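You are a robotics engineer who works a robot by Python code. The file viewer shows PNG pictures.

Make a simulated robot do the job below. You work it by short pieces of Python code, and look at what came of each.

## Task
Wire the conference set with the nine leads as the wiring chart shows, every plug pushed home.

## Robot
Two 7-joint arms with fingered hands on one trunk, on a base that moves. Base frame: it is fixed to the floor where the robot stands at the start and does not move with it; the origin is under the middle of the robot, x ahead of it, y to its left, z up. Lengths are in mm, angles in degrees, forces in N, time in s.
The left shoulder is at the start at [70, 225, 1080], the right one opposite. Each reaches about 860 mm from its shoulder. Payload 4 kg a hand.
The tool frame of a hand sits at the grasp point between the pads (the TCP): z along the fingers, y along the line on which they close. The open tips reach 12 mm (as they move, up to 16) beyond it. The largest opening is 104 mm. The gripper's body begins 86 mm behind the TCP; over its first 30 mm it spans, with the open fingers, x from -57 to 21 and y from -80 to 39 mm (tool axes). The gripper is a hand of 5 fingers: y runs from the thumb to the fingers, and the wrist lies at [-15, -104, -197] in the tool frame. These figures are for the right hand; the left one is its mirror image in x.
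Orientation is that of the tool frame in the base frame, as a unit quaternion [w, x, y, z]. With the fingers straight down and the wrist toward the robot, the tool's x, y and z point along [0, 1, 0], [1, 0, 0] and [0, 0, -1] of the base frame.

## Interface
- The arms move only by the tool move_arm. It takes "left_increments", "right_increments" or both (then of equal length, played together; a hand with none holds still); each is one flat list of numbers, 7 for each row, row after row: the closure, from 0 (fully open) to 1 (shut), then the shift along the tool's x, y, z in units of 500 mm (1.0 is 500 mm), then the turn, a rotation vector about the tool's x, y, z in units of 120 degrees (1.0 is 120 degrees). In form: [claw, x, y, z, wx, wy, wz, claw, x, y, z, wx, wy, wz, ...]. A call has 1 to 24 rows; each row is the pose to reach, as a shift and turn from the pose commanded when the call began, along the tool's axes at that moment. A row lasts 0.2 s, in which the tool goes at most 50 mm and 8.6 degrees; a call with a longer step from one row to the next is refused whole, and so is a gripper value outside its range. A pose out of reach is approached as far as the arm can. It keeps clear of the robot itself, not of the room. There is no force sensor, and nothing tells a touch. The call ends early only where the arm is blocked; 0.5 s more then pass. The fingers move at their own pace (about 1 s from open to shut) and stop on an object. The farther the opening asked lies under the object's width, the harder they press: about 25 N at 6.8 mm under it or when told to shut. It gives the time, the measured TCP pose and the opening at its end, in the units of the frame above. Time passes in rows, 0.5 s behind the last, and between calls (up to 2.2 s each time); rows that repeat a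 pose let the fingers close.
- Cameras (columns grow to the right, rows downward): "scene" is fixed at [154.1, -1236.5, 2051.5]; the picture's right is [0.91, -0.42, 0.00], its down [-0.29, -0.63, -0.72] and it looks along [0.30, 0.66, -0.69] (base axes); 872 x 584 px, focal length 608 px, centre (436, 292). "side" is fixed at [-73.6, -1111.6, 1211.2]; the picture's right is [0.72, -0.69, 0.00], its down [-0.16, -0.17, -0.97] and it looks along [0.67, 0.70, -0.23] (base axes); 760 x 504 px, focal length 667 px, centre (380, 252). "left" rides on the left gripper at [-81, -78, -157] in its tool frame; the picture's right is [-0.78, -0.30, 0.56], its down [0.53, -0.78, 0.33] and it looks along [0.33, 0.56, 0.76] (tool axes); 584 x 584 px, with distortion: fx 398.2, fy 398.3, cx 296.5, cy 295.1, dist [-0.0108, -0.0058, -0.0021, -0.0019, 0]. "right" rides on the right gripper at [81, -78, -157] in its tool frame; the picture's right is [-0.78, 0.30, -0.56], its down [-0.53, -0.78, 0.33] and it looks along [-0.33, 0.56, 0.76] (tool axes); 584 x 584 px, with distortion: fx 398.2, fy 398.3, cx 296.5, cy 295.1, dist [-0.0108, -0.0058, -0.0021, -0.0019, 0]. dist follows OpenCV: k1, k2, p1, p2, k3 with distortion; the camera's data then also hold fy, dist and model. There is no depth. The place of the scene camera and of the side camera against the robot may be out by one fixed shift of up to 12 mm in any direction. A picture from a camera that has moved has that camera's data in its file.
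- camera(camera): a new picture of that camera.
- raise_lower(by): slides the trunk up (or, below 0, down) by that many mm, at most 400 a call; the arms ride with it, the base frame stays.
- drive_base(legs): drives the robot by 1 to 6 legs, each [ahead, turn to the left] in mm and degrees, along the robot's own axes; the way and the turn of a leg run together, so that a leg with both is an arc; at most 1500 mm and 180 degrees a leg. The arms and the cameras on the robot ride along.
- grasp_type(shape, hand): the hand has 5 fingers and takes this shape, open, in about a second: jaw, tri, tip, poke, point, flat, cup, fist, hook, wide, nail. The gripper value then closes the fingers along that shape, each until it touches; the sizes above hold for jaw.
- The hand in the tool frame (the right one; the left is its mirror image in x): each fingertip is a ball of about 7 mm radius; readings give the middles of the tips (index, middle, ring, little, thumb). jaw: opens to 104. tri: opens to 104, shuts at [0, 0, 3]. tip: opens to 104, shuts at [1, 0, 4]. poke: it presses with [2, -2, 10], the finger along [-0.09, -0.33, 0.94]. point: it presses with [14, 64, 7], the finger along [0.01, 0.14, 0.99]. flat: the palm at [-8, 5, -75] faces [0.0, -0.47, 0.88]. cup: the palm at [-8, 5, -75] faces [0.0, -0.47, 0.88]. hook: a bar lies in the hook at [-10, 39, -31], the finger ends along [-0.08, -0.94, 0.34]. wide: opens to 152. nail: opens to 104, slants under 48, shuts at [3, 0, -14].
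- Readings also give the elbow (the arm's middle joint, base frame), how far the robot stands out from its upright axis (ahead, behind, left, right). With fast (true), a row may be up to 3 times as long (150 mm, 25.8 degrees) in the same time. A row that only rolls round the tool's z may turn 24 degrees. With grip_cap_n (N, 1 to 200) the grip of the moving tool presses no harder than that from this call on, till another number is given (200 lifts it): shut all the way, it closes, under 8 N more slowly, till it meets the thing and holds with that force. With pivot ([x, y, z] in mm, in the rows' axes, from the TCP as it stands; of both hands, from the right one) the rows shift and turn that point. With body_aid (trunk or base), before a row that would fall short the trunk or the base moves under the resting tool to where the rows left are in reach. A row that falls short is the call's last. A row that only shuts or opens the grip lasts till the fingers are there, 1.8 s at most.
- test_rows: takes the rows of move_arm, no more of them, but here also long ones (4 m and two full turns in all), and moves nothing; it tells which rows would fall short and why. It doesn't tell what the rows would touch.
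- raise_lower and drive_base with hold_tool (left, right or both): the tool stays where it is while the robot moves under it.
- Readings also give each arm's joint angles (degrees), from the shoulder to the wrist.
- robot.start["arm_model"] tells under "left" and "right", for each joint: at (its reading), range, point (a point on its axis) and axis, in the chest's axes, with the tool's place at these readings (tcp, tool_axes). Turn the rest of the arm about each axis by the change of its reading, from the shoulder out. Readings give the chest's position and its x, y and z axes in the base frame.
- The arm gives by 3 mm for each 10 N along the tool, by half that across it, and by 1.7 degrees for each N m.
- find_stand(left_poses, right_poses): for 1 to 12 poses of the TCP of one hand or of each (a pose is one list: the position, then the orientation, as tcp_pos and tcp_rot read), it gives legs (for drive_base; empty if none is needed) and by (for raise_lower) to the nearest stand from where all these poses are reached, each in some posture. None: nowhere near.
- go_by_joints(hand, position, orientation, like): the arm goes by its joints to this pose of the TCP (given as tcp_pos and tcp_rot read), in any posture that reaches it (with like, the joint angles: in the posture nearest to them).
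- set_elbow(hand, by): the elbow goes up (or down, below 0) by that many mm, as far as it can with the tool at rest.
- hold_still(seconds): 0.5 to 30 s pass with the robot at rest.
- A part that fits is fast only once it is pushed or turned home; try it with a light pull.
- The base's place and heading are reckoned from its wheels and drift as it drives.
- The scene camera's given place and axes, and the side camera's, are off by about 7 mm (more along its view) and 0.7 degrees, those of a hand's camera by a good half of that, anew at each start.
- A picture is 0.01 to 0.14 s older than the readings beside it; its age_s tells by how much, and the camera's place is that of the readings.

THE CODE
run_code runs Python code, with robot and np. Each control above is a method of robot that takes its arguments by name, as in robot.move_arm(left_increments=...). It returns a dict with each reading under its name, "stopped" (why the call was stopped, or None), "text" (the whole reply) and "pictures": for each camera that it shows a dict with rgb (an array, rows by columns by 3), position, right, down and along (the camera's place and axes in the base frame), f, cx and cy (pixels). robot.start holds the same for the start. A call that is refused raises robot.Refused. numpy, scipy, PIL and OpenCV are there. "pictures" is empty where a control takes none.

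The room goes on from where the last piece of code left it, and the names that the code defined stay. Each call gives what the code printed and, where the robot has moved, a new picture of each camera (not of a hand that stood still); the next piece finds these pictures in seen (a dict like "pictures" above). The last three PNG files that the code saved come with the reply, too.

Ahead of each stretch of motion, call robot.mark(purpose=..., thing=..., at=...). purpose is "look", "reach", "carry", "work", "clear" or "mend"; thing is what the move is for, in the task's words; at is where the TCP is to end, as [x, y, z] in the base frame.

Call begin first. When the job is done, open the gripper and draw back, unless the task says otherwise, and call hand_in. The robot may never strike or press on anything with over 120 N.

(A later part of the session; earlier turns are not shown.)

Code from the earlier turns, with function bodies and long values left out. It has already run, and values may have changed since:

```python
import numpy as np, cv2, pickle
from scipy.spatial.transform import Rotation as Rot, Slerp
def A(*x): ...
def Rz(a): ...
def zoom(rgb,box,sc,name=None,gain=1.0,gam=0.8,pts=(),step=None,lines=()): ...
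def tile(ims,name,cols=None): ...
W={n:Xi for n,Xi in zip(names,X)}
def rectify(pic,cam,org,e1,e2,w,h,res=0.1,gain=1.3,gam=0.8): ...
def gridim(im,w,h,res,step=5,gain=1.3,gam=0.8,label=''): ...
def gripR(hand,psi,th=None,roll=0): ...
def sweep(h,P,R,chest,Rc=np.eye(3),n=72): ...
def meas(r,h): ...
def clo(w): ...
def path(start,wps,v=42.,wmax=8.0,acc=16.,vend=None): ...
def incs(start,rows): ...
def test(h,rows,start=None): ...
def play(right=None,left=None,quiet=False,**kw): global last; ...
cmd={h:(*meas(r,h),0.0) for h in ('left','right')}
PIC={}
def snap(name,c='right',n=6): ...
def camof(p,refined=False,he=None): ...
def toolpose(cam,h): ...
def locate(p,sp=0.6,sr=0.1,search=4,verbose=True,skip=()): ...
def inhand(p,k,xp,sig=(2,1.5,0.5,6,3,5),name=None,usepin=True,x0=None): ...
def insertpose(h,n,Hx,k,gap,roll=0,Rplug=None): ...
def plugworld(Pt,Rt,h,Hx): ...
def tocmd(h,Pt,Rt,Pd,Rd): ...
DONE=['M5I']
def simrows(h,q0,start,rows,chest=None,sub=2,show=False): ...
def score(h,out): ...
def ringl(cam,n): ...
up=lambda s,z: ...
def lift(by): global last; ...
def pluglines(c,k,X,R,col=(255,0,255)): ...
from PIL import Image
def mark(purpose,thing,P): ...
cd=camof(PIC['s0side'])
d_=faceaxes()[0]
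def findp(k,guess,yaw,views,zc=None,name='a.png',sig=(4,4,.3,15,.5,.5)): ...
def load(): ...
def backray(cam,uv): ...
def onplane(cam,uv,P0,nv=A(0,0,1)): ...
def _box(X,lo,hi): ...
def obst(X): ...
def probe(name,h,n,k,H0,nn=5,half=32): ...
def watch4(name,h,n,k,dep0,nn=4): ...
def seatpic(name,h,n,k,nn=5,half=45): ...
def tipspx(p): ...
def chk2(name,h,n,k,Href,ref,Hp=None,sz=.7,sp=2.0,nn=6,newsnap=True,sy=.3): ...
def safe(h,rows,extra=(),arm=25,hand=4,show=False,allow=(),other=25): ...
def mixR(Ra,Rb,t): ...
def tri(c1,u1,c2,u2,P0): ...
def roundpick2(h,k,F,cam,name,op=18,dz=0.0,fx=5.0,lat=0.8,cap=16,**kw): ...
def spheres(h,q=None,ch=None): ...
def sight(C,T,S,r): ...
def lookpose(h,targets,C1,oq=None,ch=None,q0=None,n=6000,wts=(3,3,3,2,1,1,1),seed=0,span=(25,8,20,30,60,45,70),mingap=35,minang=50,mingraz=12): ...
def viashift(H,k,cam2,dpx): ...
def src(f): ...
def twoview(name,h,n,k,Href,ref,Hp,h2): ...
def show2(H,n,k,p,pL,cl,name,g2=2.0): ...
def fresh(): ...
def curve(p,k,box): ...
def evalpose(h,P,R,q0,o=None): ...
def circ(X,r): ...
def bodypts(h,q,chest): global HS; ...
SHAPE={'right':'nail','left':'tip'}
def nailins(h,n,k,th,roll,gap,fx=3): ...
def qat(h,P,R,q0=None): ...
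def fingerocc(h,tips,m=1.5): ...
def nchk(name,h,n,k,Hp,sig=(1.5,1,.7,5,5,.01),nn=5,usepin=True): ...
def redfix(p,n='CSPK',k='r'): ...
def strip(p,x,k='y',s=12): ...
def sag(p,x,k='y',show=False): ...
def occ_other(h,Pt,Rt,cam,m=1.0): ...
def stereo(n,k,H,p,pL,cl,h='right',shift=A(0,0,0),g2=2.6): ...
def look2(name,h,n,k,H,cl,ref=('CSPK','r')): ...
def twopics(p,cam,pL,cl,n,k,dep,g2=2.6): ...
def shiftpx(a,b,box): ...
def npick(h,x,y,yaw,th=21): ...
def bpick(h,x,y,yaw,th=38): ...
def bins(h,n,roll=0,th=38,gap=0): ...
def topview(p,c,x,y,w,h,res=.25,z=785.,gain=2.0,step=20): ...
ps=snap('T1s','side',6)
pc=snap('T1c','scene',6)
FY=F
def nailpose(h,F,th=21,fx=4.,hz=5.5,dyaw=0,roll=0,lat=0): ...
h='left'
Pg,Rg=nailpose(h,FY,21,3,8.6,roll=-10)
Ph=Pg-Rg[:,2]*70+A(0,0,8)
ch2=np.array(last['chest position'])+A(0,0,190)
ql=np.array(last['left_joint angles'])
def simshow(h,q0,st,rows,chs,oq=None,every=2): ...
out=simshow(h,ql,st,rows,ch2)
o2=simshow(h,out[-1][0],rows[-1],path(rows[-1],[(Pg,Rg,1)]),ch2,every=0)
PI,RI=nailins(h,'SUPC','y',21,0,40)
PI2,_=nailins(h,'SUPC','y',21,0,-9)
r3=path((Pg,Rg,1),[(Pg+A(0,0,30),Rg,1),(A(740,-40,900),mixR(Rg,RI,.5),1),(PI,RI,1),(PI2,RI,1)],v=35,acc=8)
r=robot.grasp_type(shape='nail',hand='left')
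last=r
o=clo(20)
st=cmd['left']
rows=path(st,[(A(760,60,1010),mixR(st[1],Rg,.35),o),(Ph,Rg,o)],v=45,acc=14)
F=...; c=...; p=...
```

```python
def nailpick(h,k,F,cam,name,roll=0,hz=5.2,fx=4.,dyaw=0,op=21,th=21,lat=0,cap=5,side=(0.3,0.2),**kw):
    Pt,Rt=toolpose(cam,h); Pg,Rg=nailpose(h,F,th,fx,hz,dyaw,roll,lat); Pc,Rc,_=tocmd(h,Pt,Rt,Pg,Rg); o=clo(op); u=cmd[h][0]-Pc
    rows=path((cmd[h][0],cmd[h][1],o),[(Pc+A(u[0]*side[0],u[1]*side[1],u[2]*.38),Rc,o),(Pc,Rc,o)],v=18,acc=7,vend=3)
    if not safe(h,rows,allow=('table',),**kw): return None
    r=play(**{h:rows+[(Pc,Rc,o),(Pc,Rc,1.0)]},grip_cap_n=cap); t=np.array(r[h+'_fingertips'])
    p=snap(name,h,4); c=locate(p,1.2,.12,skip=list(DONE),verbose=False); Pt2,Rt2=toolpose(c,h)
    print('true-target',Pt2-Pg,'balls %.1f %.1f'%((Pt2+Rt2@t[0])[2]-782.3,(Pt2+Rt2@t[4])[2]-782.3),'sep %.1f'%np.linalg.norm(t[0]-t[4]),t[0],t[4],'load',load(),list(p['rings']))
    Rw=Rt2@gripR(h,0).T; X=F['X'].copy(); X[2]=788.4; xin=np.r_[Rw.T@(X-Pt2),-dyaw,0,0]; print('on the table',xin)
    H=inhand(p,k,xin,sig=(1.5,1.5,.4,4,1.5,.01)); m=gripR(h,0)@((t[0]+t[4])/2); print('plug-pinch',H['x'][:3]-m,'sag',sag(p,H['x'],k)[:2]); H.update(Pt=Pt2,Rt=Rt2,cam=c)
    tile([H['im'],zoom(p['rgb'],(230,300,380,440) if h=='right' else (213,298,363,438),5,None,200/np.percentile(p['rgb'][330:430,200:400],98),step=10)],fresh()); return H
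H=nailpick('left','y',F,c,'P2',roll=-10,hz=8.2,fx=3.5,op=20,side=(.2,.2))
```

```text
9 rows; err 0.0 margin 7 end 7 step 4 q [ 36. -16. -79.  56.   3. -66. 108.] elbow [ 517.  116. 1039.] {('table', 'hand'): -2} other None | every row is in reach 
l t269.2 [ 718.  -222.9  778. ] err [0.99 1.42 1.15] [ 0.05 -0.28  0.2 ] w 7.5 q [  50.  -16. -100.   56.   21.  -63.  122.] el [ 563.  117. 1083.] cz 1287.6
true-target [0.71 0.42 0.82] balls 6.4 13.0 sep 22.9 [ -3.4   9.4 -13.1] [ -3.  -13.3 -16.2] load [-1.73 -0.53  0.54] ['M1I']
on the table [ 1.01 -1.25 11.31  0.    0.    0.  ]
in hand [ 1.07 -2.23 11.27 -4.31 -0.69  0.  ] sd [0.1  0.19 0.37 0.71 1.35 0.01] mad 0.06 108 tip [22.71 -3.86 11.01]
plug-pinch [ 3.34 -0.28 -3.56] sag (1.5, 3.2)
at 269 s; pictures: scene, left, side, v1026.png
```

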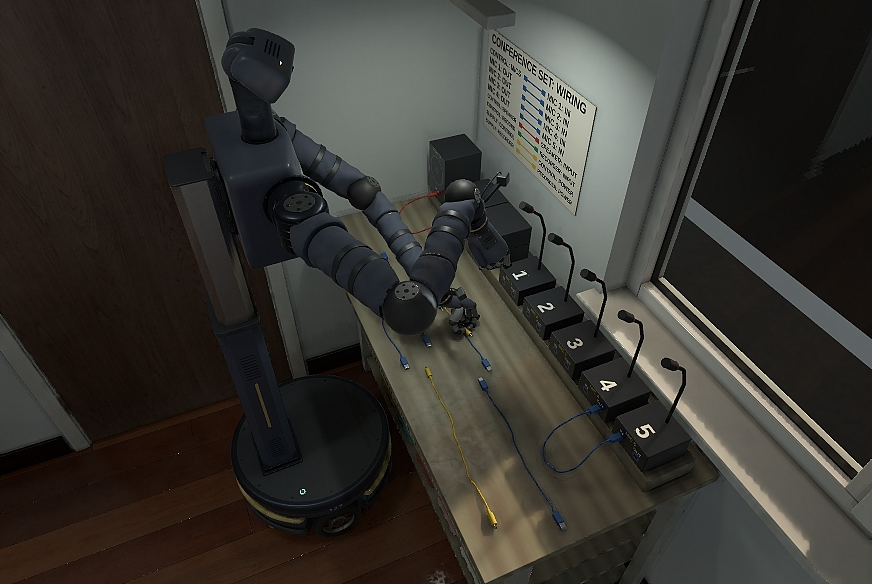

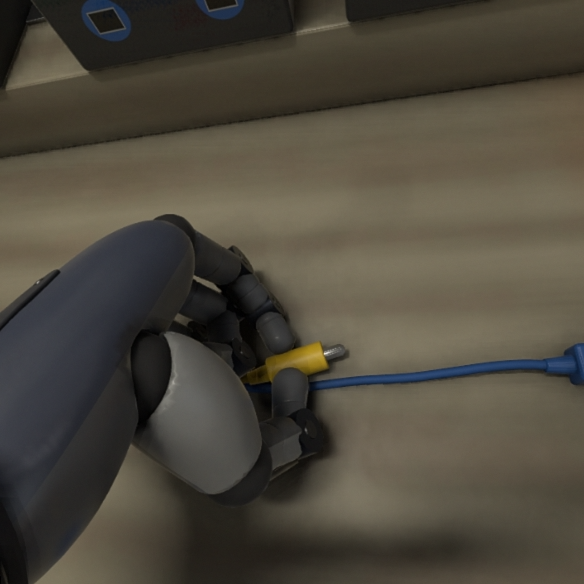

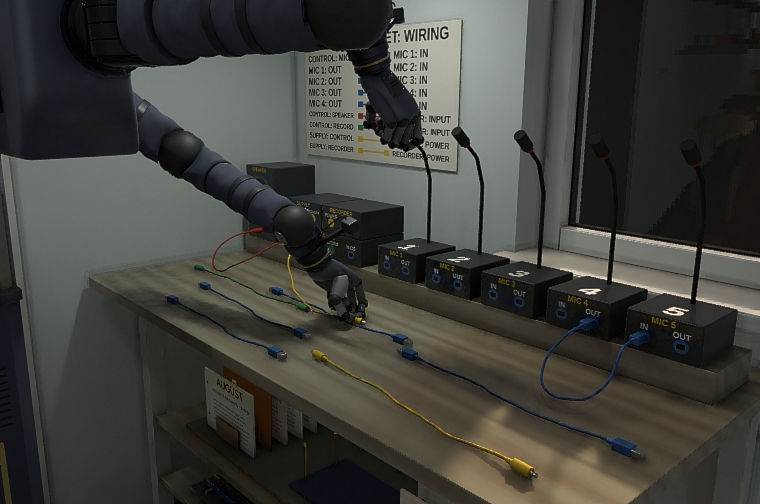

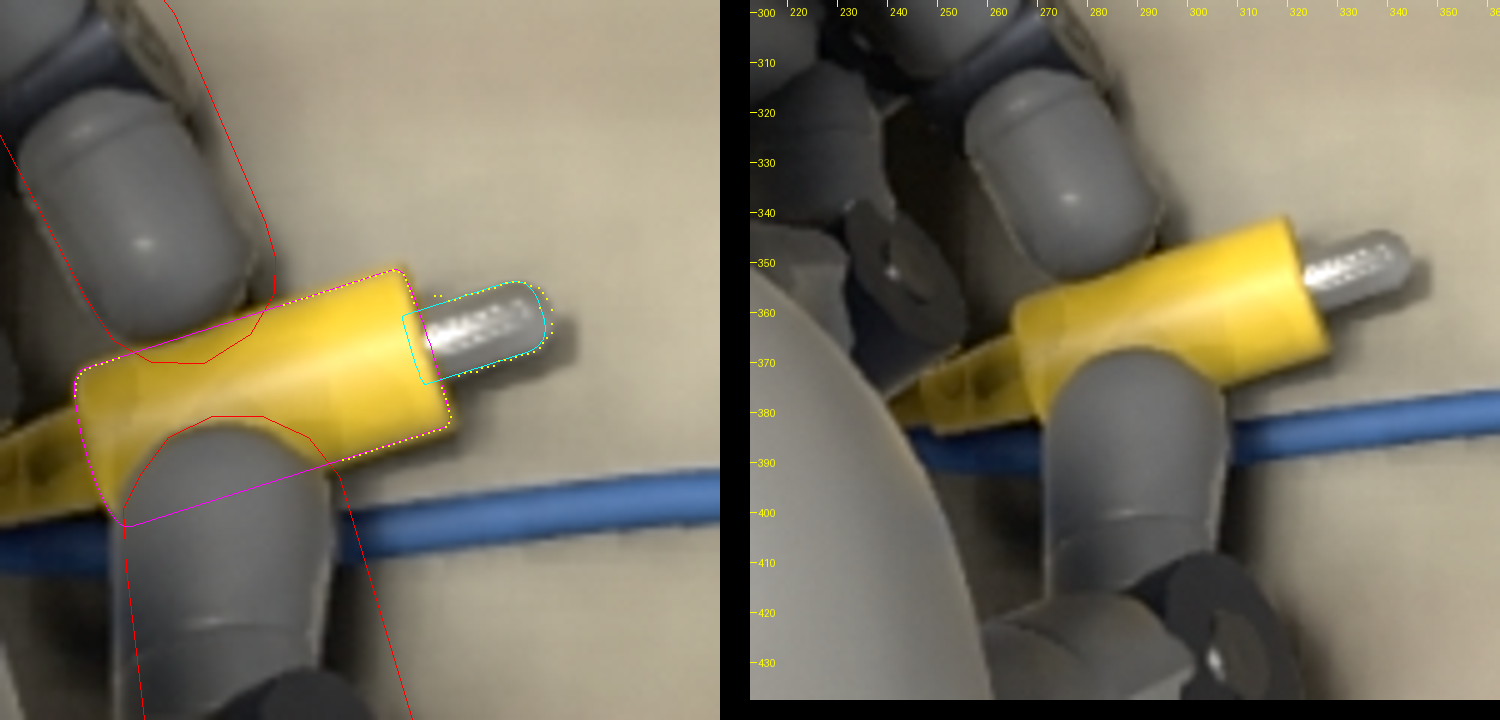

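```python
h='left'; Pc,Rc,_=cmd[h]; ax=Rz(F['x'][3])[:,0]; Q=Rot.from_rotvec(ax*np.radians(4)).as_matrix(); pv=Pc+Rc@A(-3,-1,-14.3)
P2=pv+Q@(Pc-pv)+A(0,0,-2.4); R2=Q@Rc
r=play(left=[(Pc,Rc,clo(16)),(P2,R2,clo(16)),(P2,R2,clo(16)),(P2,R2,1.)],grip_cap_n=5)
def nailseat(h,k,F,name):
    t=np.array(last[h+'_fingertips']); p=snap(name,h,4); c=locate(p,1.2,.12,skip=list(DONE),verbose=False); Pt2,Rt2=toolpose(c,h)
    print('true-cmd',Pt2-cmd[h][0],'balls %.1f %.1f'%((Pt2+Rt2@t[0])[2]-782.3,(Pt2+Rt2@t[4])[2]-782.3),'sep %.1f'%np.linalg.norm(t[0]-t[4]),t[0],t[4],'load',load(),list(p['rings']))
    Rw=Rt2@gripR(h,0).T; X=F['X'].copy(); X[2]=788.4; xin=np.r_[Rw.T@(X-Pt2),0,0,0]; print('on the table',xin)
    H=inhand(p,k,xin,sig=(1.5,1.5,.4,4,1.5,.01)); m=gripR(h,0)@((t[0]+t[4])/2); print('plug-pinch',H['x'][:3]-m,'sag',sag(p,H['x'],k)[:2]); H.update(Pt=Pt2,Rt=Rt2,cam=c)
    tile([H['im'],zoom(p['rgb'],(230,300,380,440) if h=='right' else (213,298,363,438),5,None,200/np.percentile(p['rgb'][330:430,200:400],98),step=10)],fresh()); return H
H=nailseat(h,'y',F,'P3')
```

```text
!! None ["left hand out of reach, approached as far as the arm can: row 2 (row 2: the arm would meet the robot's body; short by 3.0 mm and 4.0 degrees)"]
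l t270.4 [ 717.9 -223.   777.6] err [-0.07  0.99  3.22] [-1.24  3.5   0.2 ] w 15.9 q [  50.  -16. -100.   56.   21.  -63.  123.] el [ 563.  117. 1083.] cz 1287.6
true-cmd [-0.23  0.47  2.32] balls 5.0 12.8 sep 31.9 [ -3.3  15.6 -13.1] [ -3.3 -16.2 -15.7] load [-1.15 -0.53 -0.03] ['M1I']
on the table [ 0.99 -1.19 11.68  0.    0.    0.  ]
in hand [ -0.62  -3.52  11.58 -13.36  -1.25   0.  ] sd [0.11 0.17 0.35 0.63 1.39 0.01] mad 0.09 142 tip [20.49 -8.53 11.1 ]
plug-pinch [ 1.46 -3.22 -3.05] sag (3.6, 6.7)
at 270 s; pictures: scene, left, side, v1027.png
```

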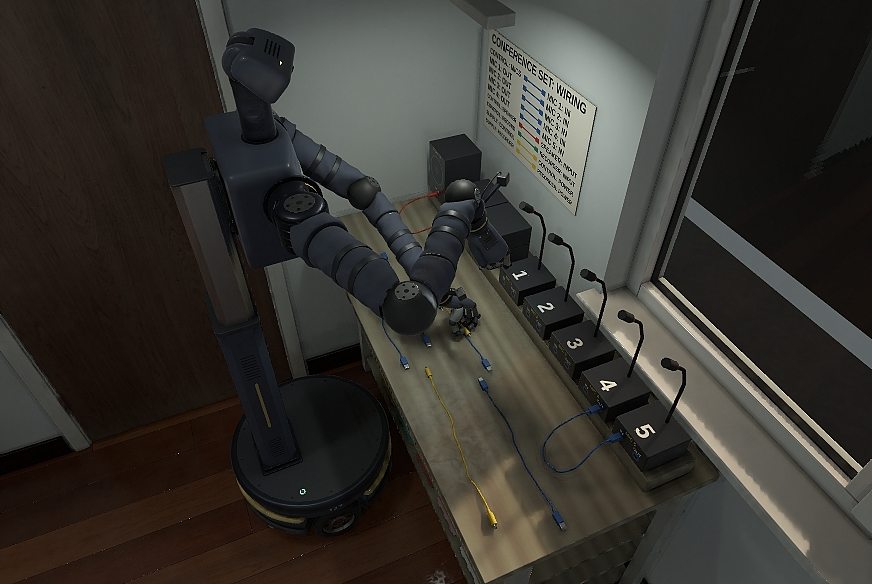

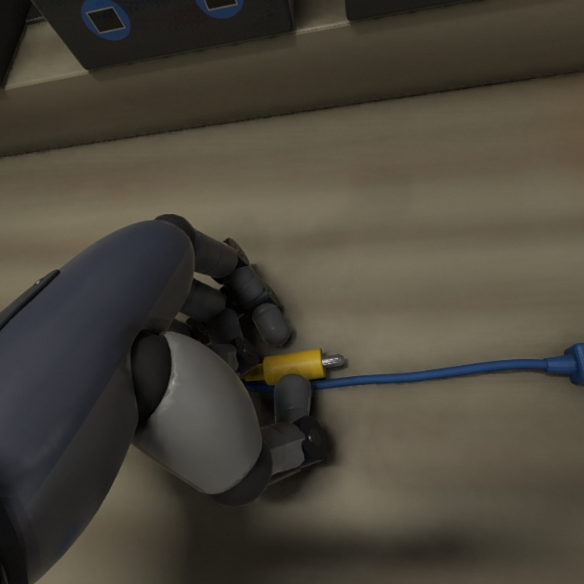

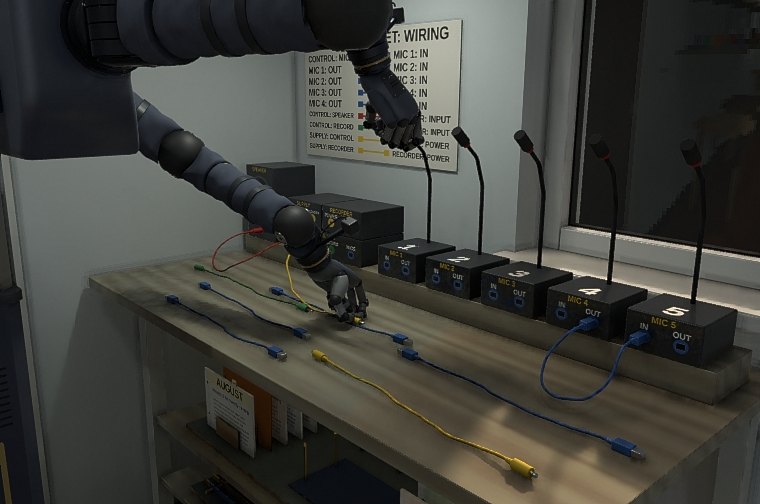

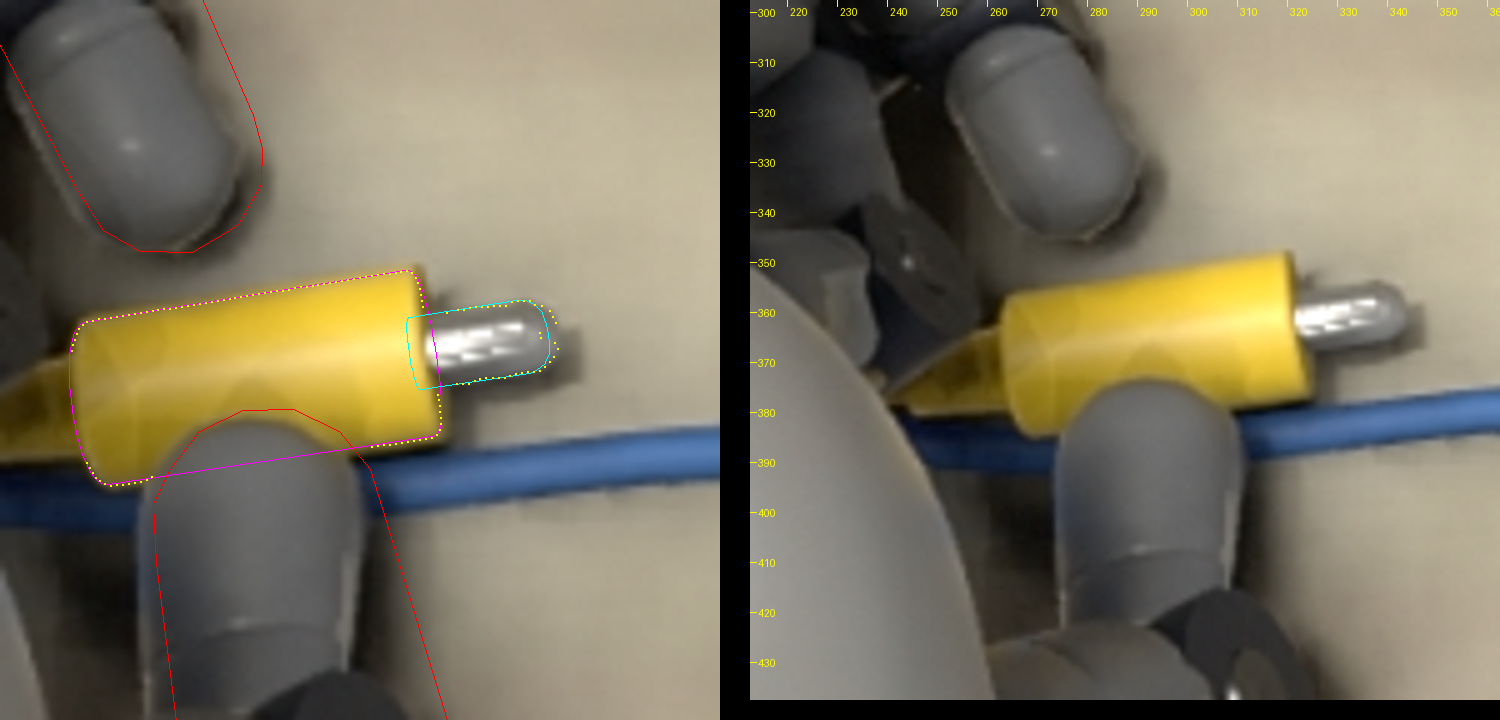

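```python
cmd['left']=(Pc,Rc,clo(16))
print(robot.test_rows(left_increments=incs(cmd['left'],[(P2,R2,clo(16))]))['text'][:700])
print(robot.test_rows(left_increments=incs(cmd['left'],[(Pc+A(0,0,-2.4),Rc,clo(16))]))['text'][:700])
ch=np.array(last['chest position'])
for s in sweep('left',P2,R2,ch):
    if s[1][5]<0 and s[1][1]<90 and 0<=s[0]<=130 and s[0]%10==0: print(s[0],np.round(s[1]),np.round(s[2]),round(s[3]))
```

```text
left hand would fall short: row 1 (row 1: the arm would meet the robot's body; short by 3.0 mm and 4.0 degrees; the last pose is in reach with the trunk moved by -50.0 mm; with body_aid the robot looks for a place from which the rows are in reach)
left fingertips at the last pose, as now bent (base frame): [[734.0, -215.0, 786.0], [712.0, -199.0, 817.0], [703.0, -182.0, 820.0], [698.0, -169.0, 821.0], [705.0, -224.0, 791.0]]
every row is in reach
left fingertips at the last pose, as now bent (base frame): [[734.0, -215.0, 785.0], [714.0, -198.0, 817.0], [705.0, -181.0, 820.0], [700.0, -169.0, 821.0], [705.0, -224.0, 792.0]]
10.0 [ 22. -21. -58.  55. -22. -63.  95.] [ 452.   90. 1013.] 2
20.0 [ 26. -19. -66.  55. -15. -64. 100.] [ 472.  100. 1018.] 4
30.0 [ 31. -18. -73.  55.  -9. -65. 105.] [ 492.  108. 1026.] 5
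40.0 [ 35. -17. -81.  55.  -2. -66. 110.] [ 511.  113. 1037.] 6
50.0 [ 40. -16. -88.  55.   4. -66. 115.] [ 529.  115. 1050.] 7
60.0 [ 45. -16. -96.  55.  11. -65. 121.] [ 546.  114. 1065.] 7
70.0 [  49.  -17. -104.   55.   18.  -64.  126.] [ 560.  110. 1083.] 6
80.0 [  54.  -18. -111.   55.   24.  -62.  131.] [ 572.  104. 1101.] 5
90.0 [  58.  -20. -119.   55.   31.  -60.  135.] [ 581.   95. 1120.] 3
100.0 [  62.  -23. -126.   55.   37.  -57.  140.] [ 587.   84. 1139.] 0
at 270 s; pictures: scene, side
```

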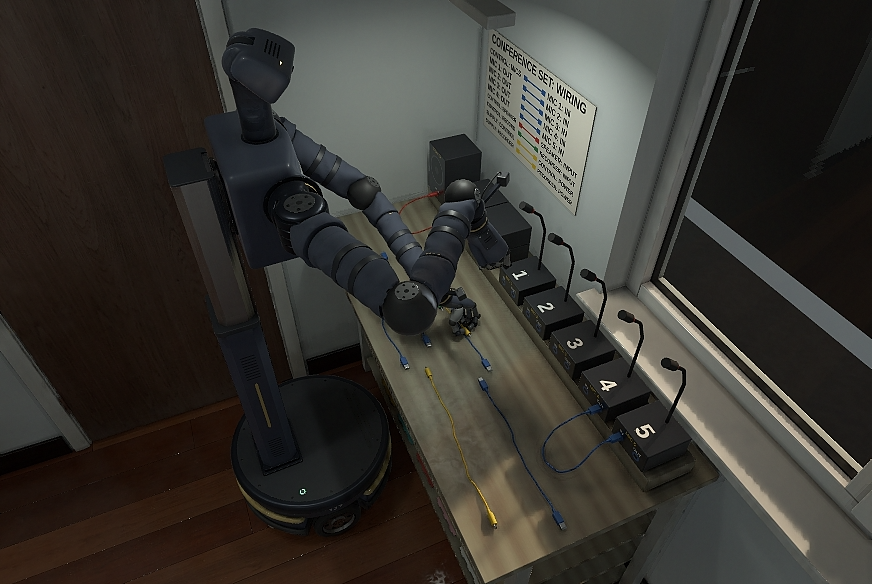

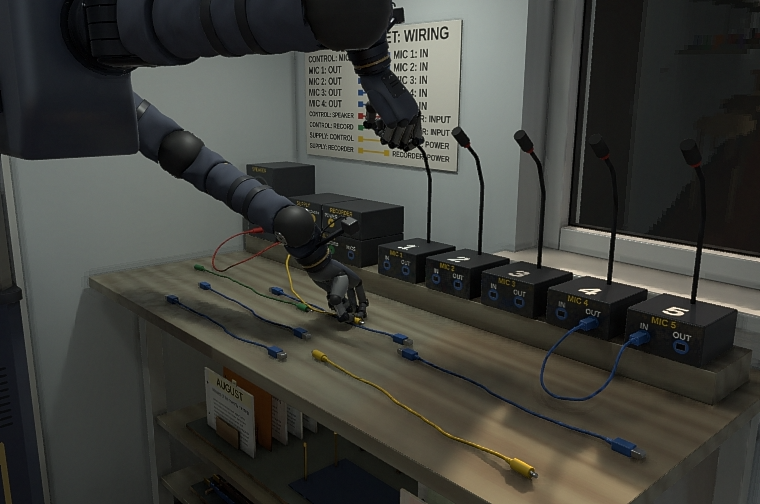

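```python
Q2=Rz(-6)@Q; P2=pv+Q2@(Pc-pv)+A(0,0,-2.2)+Rz(F['x'][3])@A(-1.5,-0.8,0); R2=Q2@Rc
rows=[(P2,R2,clo(16)),(P2,R2,clo(16)),(P2,R2,1.)]; tt=test('left',rows); print(tt)
if 'every' in tt:
    r=play(left=rows,grip_cap_n=5); F3=dict(F); F3['X']=plugworld(H['Pt'],H['Rt'],'left',H['x'])[0]; H=nailseat('left','y',F3,'P4')
```

```text
every row is in reach
l t272.0 [ 718.1 -221.4  775.2] err [1.61 1.44 0.62] [0.17 0.25 0.19] w 8.2 q [  49.  -14. -101.   58.   16.  -61.  119.] el [ 566.  125. 1078.] cz 1287.8
true-cmd [ 0.55  1.17 -0.27] balls 5.2 8.5 sep 22.1 [ -3.7   9.4 -13.9] [ -2.7 -12.6 -15.3] load [-1.73 -1.1  -0.03] ['M1I', 'M1O']
on the table [ 1.41 -2.79 13.89  0.    0.    0.  ]
in hand [ 1.49 -2.11 14.01 -6.61 -0.8   0.  ] sd [0.1  0.19 0.36 0.76 1.36 0.01] mad 0.17 110 tip [23.04 -4.61 13.71]
plug-pinch [ 3.73 -0.51 -0.77] sag (2.8, 3.9)
at 272 s; pictures: scene, left, side, v1028.png
```

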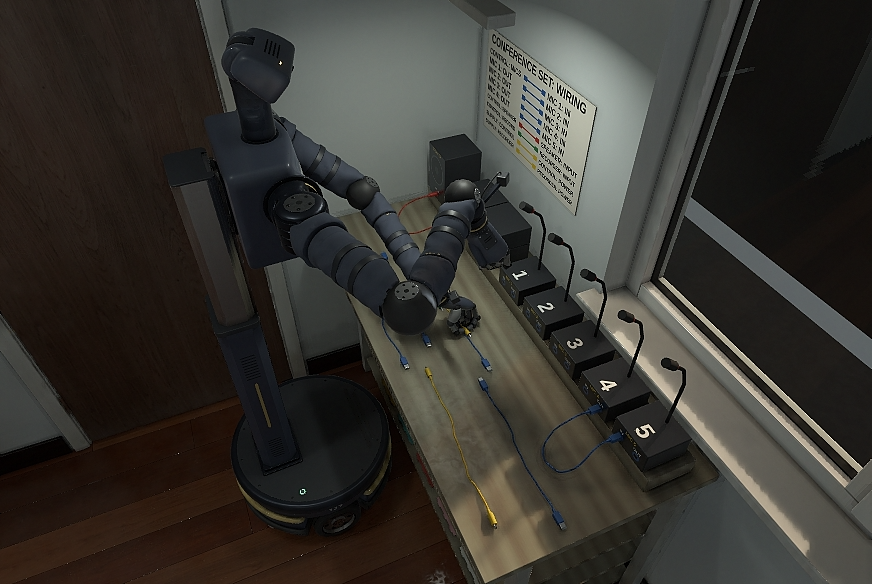

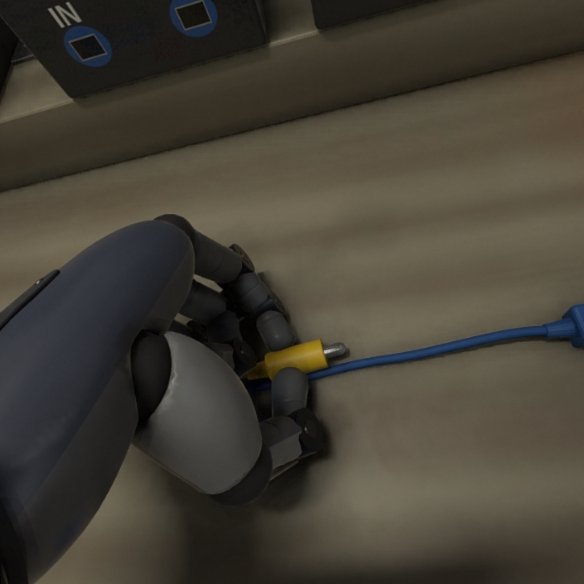

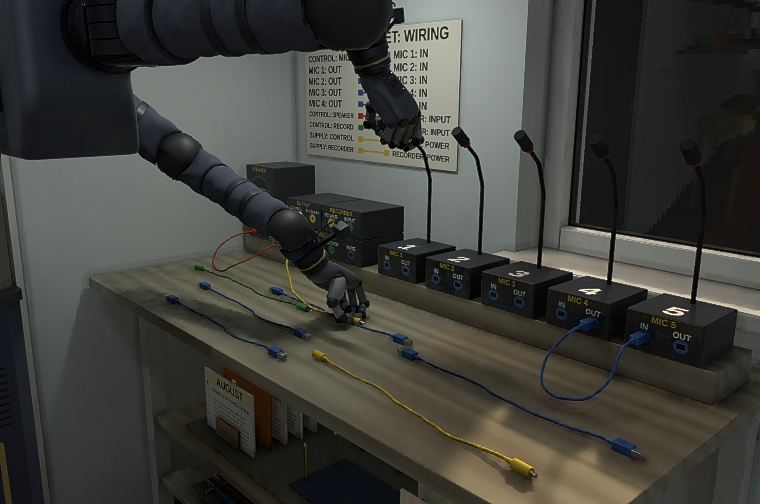

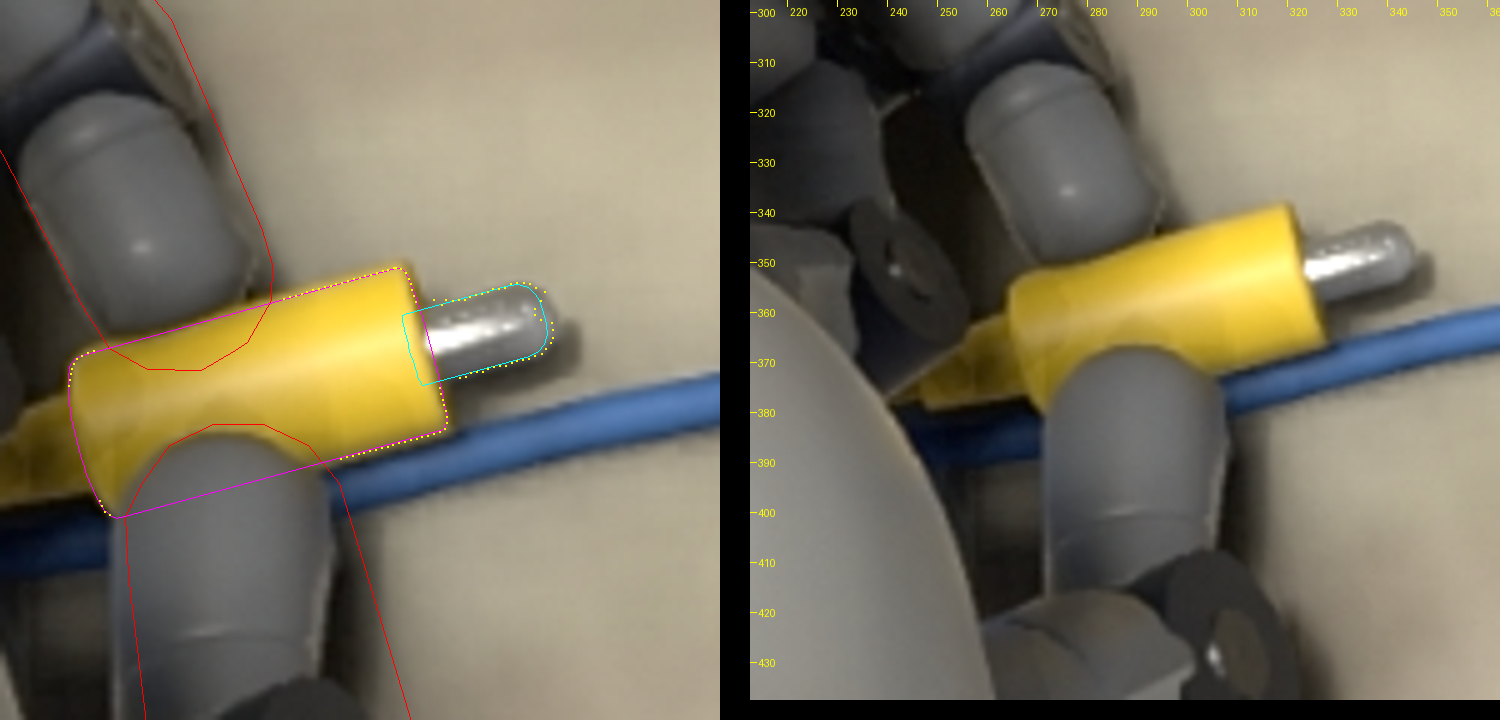

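```python
h='left'; HY=H['x'].copy(); P0,R0,_=cmd[h]; ch=np.array(last['chest position']); ql=np.array(last['left_joint angles'])
for roll in (0,-12):
    Ph,Rh=insertpose(h,'SUPC',np.r_[HY[:3],-3,0,0],'y',42,roll=roll); Pe,_=insertpose(h,'SUPC',np.r_[HY[:3],-3,0,0],'y',-9,roll=roll)
    rows=path(cmd[h],[(P0+A(0,2,14),R0,1.),(P0+A(4,22,50),mixR(R0,Rh,.08),1.),(A(748,-30,890),mixR(R0,Rh,.55),1.),(Ph,Rh,1.),(Pe,Rh,1.)],v=36,acc=6)
    out=simshow(h,ql,cmd[h],rows,ch,every=3)
```

```text
0 [ 716. -223.  778.] [  49.  -14. -101.   59.   16.  -62.  119.] 0.0 [ 563.  126. 1078.]
   3 [ 720. -204.  822.] [ 52. -10. -98.  70.  17. -72. 123.] 0.0 [ 579.  147. 1088.]
   6 [ 733. -119.  869.] [ 54.  -2. -93.  85.  17. -94. 135.] 0.0 [ 592.  196. 1091.]
   9 [751. -14. 892.] [  53.    8.  -87.   94.   18. -108.  146.] 0.0 [ 591.  253. 1089.]
   12 [771.  93. 899.] [  51.   18.  -81.   98.   19. -114.  153.] 0.0 [ 579.  310. 1090.]
   15 [814. 177. 904.] [  55.   24.  -80.   91.   26. -112.  158.] 0.0 [ 585.  342. 1116.]
   18 [862. 176. 904.] [  59.   20.  -79.   79.   26. -107.  153.] 0.0 [ 601.  319. 1126.]
   19 [866. 175. 904.] [  59.   19.  -79.   78.   26. -106.  152.] 0.0 [ 602.  317. 1127.]
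20 rows err 0.0 margin 1 end 9 step 7 {'table': 1, 'stack': 8, 'speaker': 42, 'wall': 46}
   0 [ 716. -223.  778.] [  49.  -14. -101.   59.   16.  -62.  119.] 0.0 [ 563.  126. 1078.]
   3 [ 720. -204.  821.] [ 52. -10. -98.  70.  18. -72. 123.] 0.0 [ 580.  149. 1088.]
   6 [ 733. -120.  869.] [ 53.   0. -91.  87.  18. -91. 135.] 0.0 [ 591.  207. 1089.]
   9 [751. -16. 892.] [  52.   12.  -84.   97.   20. -102.  146.] 0.0 [ 586.  273. 1087.]
   12 [771.  91. 899.] [  50.   23.  -77.  102.   24. -107.  154.] 0.0 [ 568.  336. 1090.]
   15 [814. 174. 903.] [  50.   29.  -70.   95.   28. -106.  156.] 0.0 [ 563.  367. 1103.]
   18 [862. 173. 903.] [  54.   24.  -70.   83.   28. -101.  151.] 0.0 [ 582.  344. 1113.]
   19 [866. 172. 903.] [  54.   24.  -69.   82.   28. -101.  150.] 0.0 [ 583.  342. 1113.]
20 rows err 0.0 margin 7 end 14 step 7 {'table': 1, 'stack': 8, 'speaker': 38, 'wall': 22}
at 272 s; pictures: none, as the robot has not moved
```

```python
Ph,Rh=insertpose(h,'SUPC',np.r_[HY[:3],-3,0,0],'y',42,roll=-8)
PM=A(742,-55,885); RM=mixR(R0,Rh,.42)
rows=path(cmd[h],[(P0+A(0,2,14),R0,1.),(P0+A(4,24,50),mixR(R0,Rh,.06),1.),(PM,RM,1.)],v=36,acc=6)
if safe(h,rows,allow=('table',)):
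    mark('carry','yellow plug to SUPPLY CONTROL',Ph); r=play(left=rows,grip_cap_n=8); t=np.array(r['left_fingertips']); print(t[0],t[4],np.linalg.norm(t[0]-t[4]))
    p=snap('P5','left',3); Hn=inhand(p,'y',HY,sig=(1.5,1,.4,5,2,.01)); print(sag(p,Hn['x'])[:2]); tile([Hn['im']],fresh())
```

```text
12 rows; err 0.0 margin 9 end 18 step 6 q [ 54.   8. -89.  95.  19. -97. 139.] elbow [ 593.  254. 1093.] {('table', 'hand'): 1} other None | every row is in reach 
l t274.8 [743.3 -53.2 885.8] err [1.3 1.8 0.8] [ 0.17 -0.12  0.1 ] w 6.8 q [ 48.   8. -82.  96.  13. -99. 133.] el [ 573.  252. 1065.] cz 1287.3
[ -2.6  10.  -13.3] [ -2.6 -12.9 -14.6] 22.936869882353168
in hand [ 1.72 -2.45 13.92 -3.97 -1.46  0.  ] sd [0.12 0.19 0.37 0.89 1.71 0.01] mad 0.07 109 tip [23.36 -3.95 13.37]
(1.5, 2.2)
at 275 s; pictures: scene, left, side, v1029.png
```

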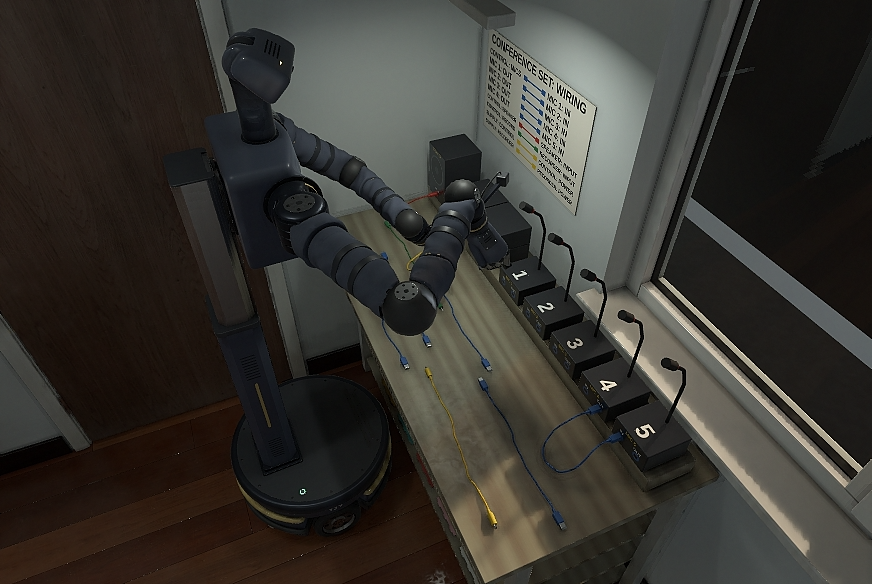

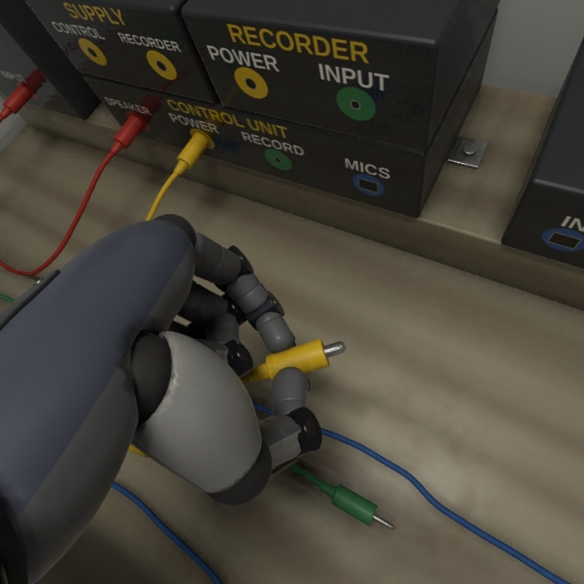

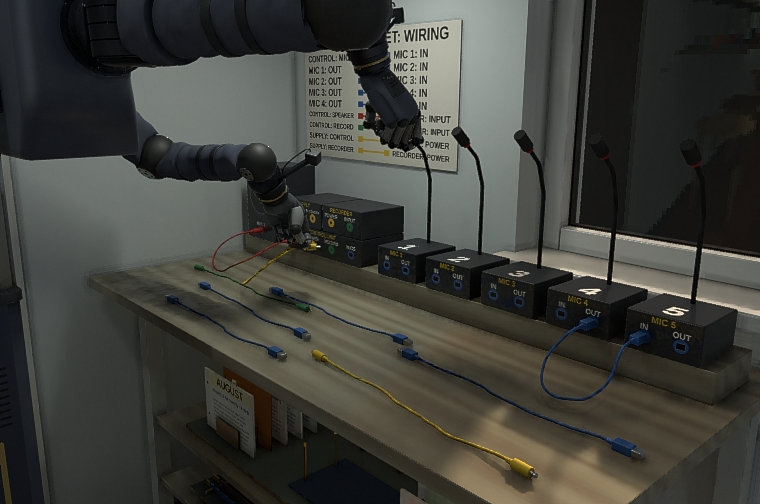

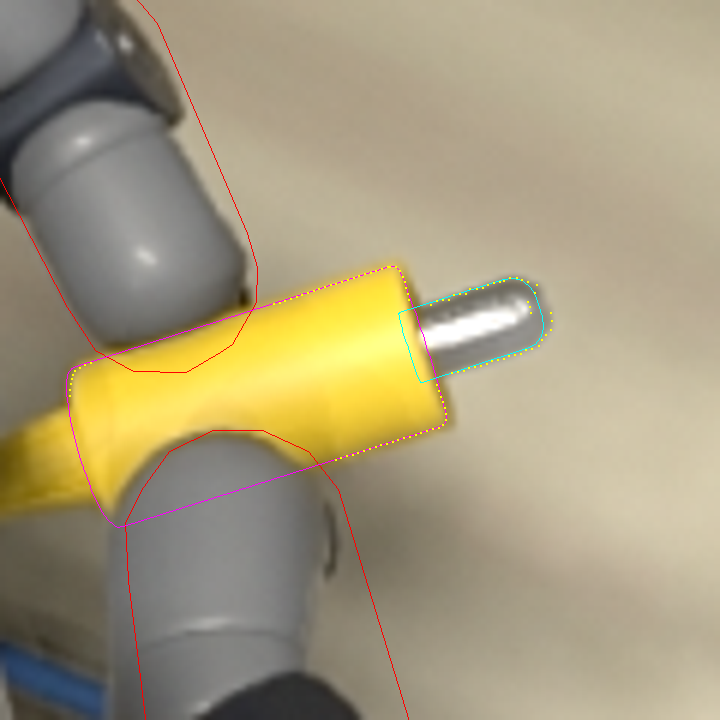

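```python
r=robot.set_elbow(hand='left',by=-65); last=r; print(r['stopped'],np.round(r['left_joint angles']),r['left_elbow'],meas(r,'left')[0]-cmd['left'][0],r['left_gripper_width'])
ql=np.array(last['left_joint angles']); ch=np.array(last['chest position'])
Ph,Rh=insertpose(h,'SUPC',np.r_[Hn['x'][:3],-4,-1,0],'y',40,roll=-6); Pe,_=insertpose(h,'SUPC',np.r_[Hn['x'][:3],-4,-1,0],'y',-9,roll=-6)
rows=path(cmd[h],[(A(772,95,905),mixR(cmd[h][1],Rh,.62),1.),(Ph,Rh,1.)],v=36,acc=7)
out=simshow(h,ql,cmd[h],rows+path(rows[-1],[(Pe,Rh,1.)],v=15),ch,every=3)
```

```text
None [  30.    3.  -63.   96.   -8. -100.  113.] [498.8, 221.3, 1007.3] [1.4 1.9 0.4] 6.9
   0 [742. -51. 886.] [  30.    3.  -63.   96.   -8. -100.  113.] 0.0 [ 499.  223. 1005.]
   3 [747.   1. 896.] [  28.    6.  -59.  101.   -9. -106.  117.] 0.0 [ 493.  245. 1002.]
   6 [773.  99. 905.] [  27.   11.  -49.  102.  -10. -112.  124.] 0.0 [ 489.  275. 1004.]
   9 [808. 164. 904.] [  29.   12.  -42.   95.  -10. -113.  128.] 0.0 [ 501.  283. 1012.]
   12 [826. 175. 903.] [  31.   12.  -40.   90.   -9. -112.  129.] 0.0 [ 511.  280. 1018.]
   15 [866. 174. 903.] [  37.    9.  -40.   80.   -9. -108.  128.] 0.0 [ 536.  265. 1034.]
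16 rows err 0.0 margin 2 end 7 step 4 {'stack': 8, 'speaker': 41}
at 276 s; pictures: scene, side
```

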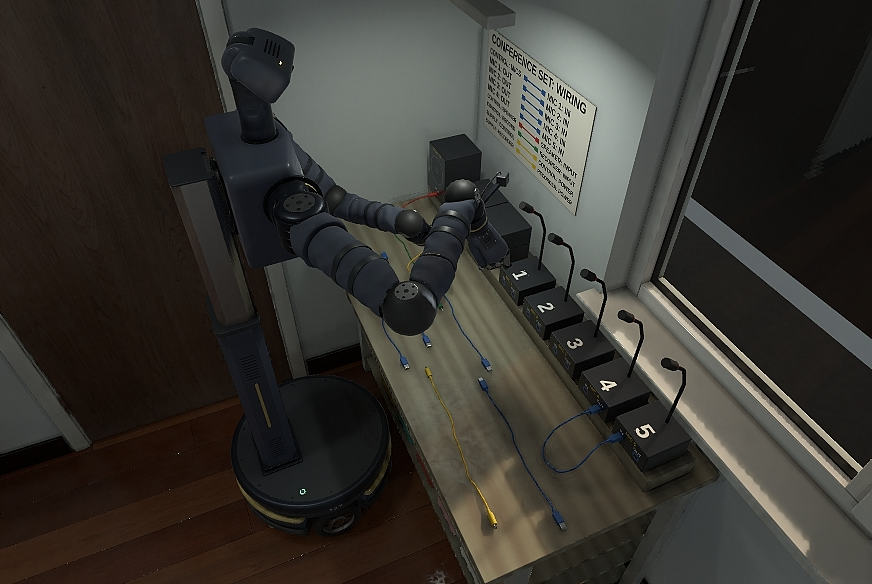

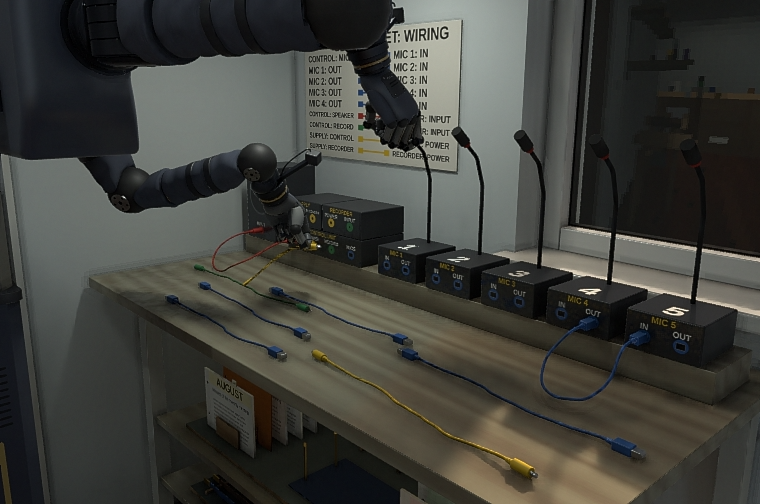

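```python
Ph,Rh=insertpose(h,'SUPC',np.r_[Hn['x'][:3],-4,-1,0],'y',38,roll=-16); Pe,_=insertpose(h,'SUPC',np.r_[Hn['x'][:3],-4,-1,0],'y',-9,roll=-16); Ph=Ph+A(0,-.5,.5)
rows=path(cmd[h],[(A(776,92,903),mixR(cmd[h][1],Rh,.62),1.),(Ph,Rh,1.)],v=36,acc=7)
if safe(h,rows,extra=path(rows[-1],[(Pe,Rh,1.)],v=15)):
    play(left=rows,grip_cap_n=15)
    H=nchk('P6','left','SUPC','y',Hn['x'],sig=(1.5,1,.3,5,2,.01)); print(sag(PIC['P6'],H['x'])[:2])
```

```text
12 rows; err 0.0 margin 5 end 10 step 4 q [  28.   13.  -34.   95.   -2. -110.  129.] elbow [ 496.  290. 1010.] {('stack', 'hand'): 8, ('speaker', 'hand'): 38} other None | every row is in reach 
l t278.9 [818.6 174.2 906.1] err [0.02 1.63 2.06] [0.3  0.07 0.31] w 6.4 q [  27.   12.  -32.   96.   -4. -110.  128.] el [ 493.  282. 1008.] cz 1288.3
in hand [ 2.09 -2.69 13.97 -0.09 -1.66  0.  ] sd [0.14 0.18 0.29 1.03 1.74 0.01] mad 0.11 95 tip [23.78 -2.73 13.34]
  true-cmd [-0.16  2.08  0.5 ] load [-1.15  0.05  0.54] ['SUPC', 'SUPR'] sep 21.9 plug-pinch [ 4.17 -0.54  0.04] 
  TIP SUPC [-37.85   2.76   0.55] ang [  3.84  -1.53 -15.68]
(4.8, 0.2)
at 279 s; pictures: scene, left, side
```

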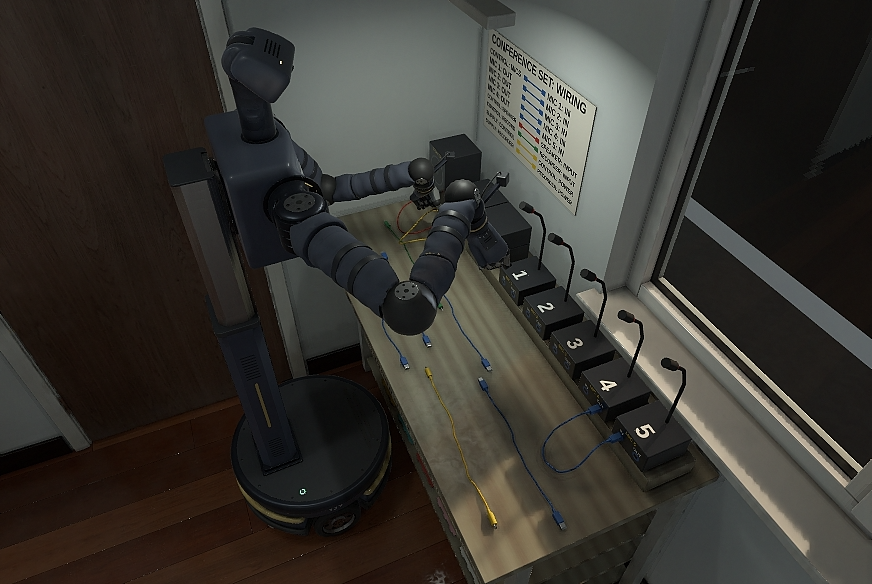

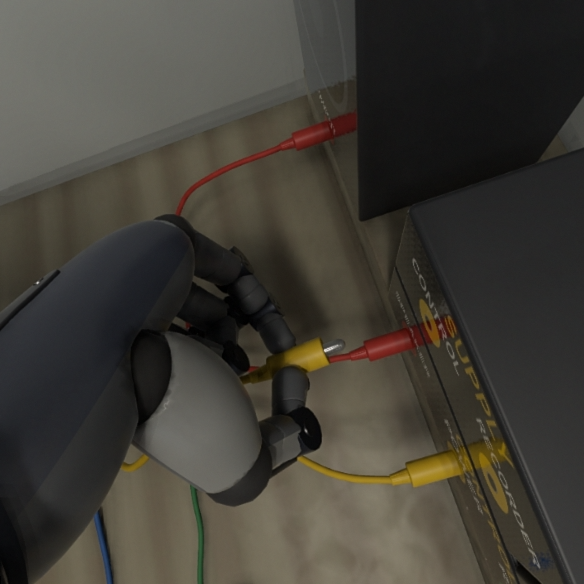

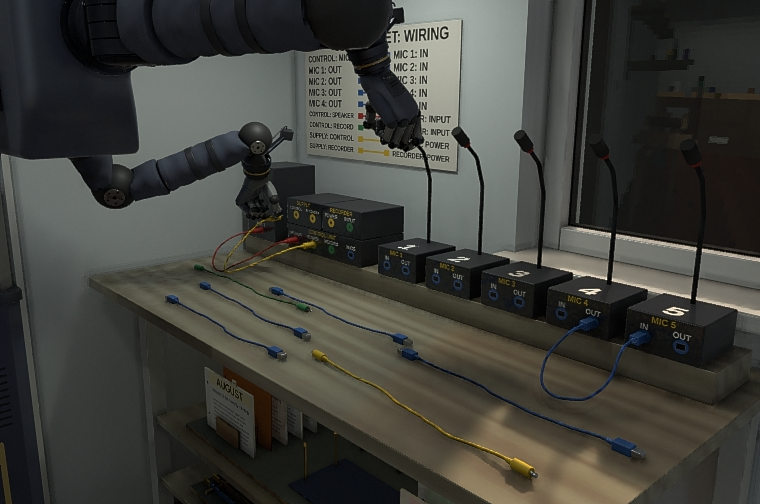

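```python
ps=snap('P6s','side',12); p=PIC['P6']
u=cd.proj(H['Xw']); box=(u[0]-22,u[1]-16,u[0]+42,u[1]+16)
im,a,b=strip(p,H['x'],s=16); g=230/np.percentile(im,99)
Xa=W['SUPC']-d_*(38+21.7)
tile([zoom(ps['rgb'],box,14,None,2.4),zoom(ps['rgb'],box,14,None,2.4,lines=pluglines(cd,'y',H['Xw'],H['Rw'])+[(ringl(cd,'SUPC'),(0,255,0)),(ringl(cd,'SUPR'),(0,255,0))]),Image.fromarray(np.clip(255*(np.clip(im*g,0,255)/255)**.7,0,255).astype(np.uint8)),H['im']],fresh(),cols=2)
```

```text
at 279 s; pictures: v1031.png
```

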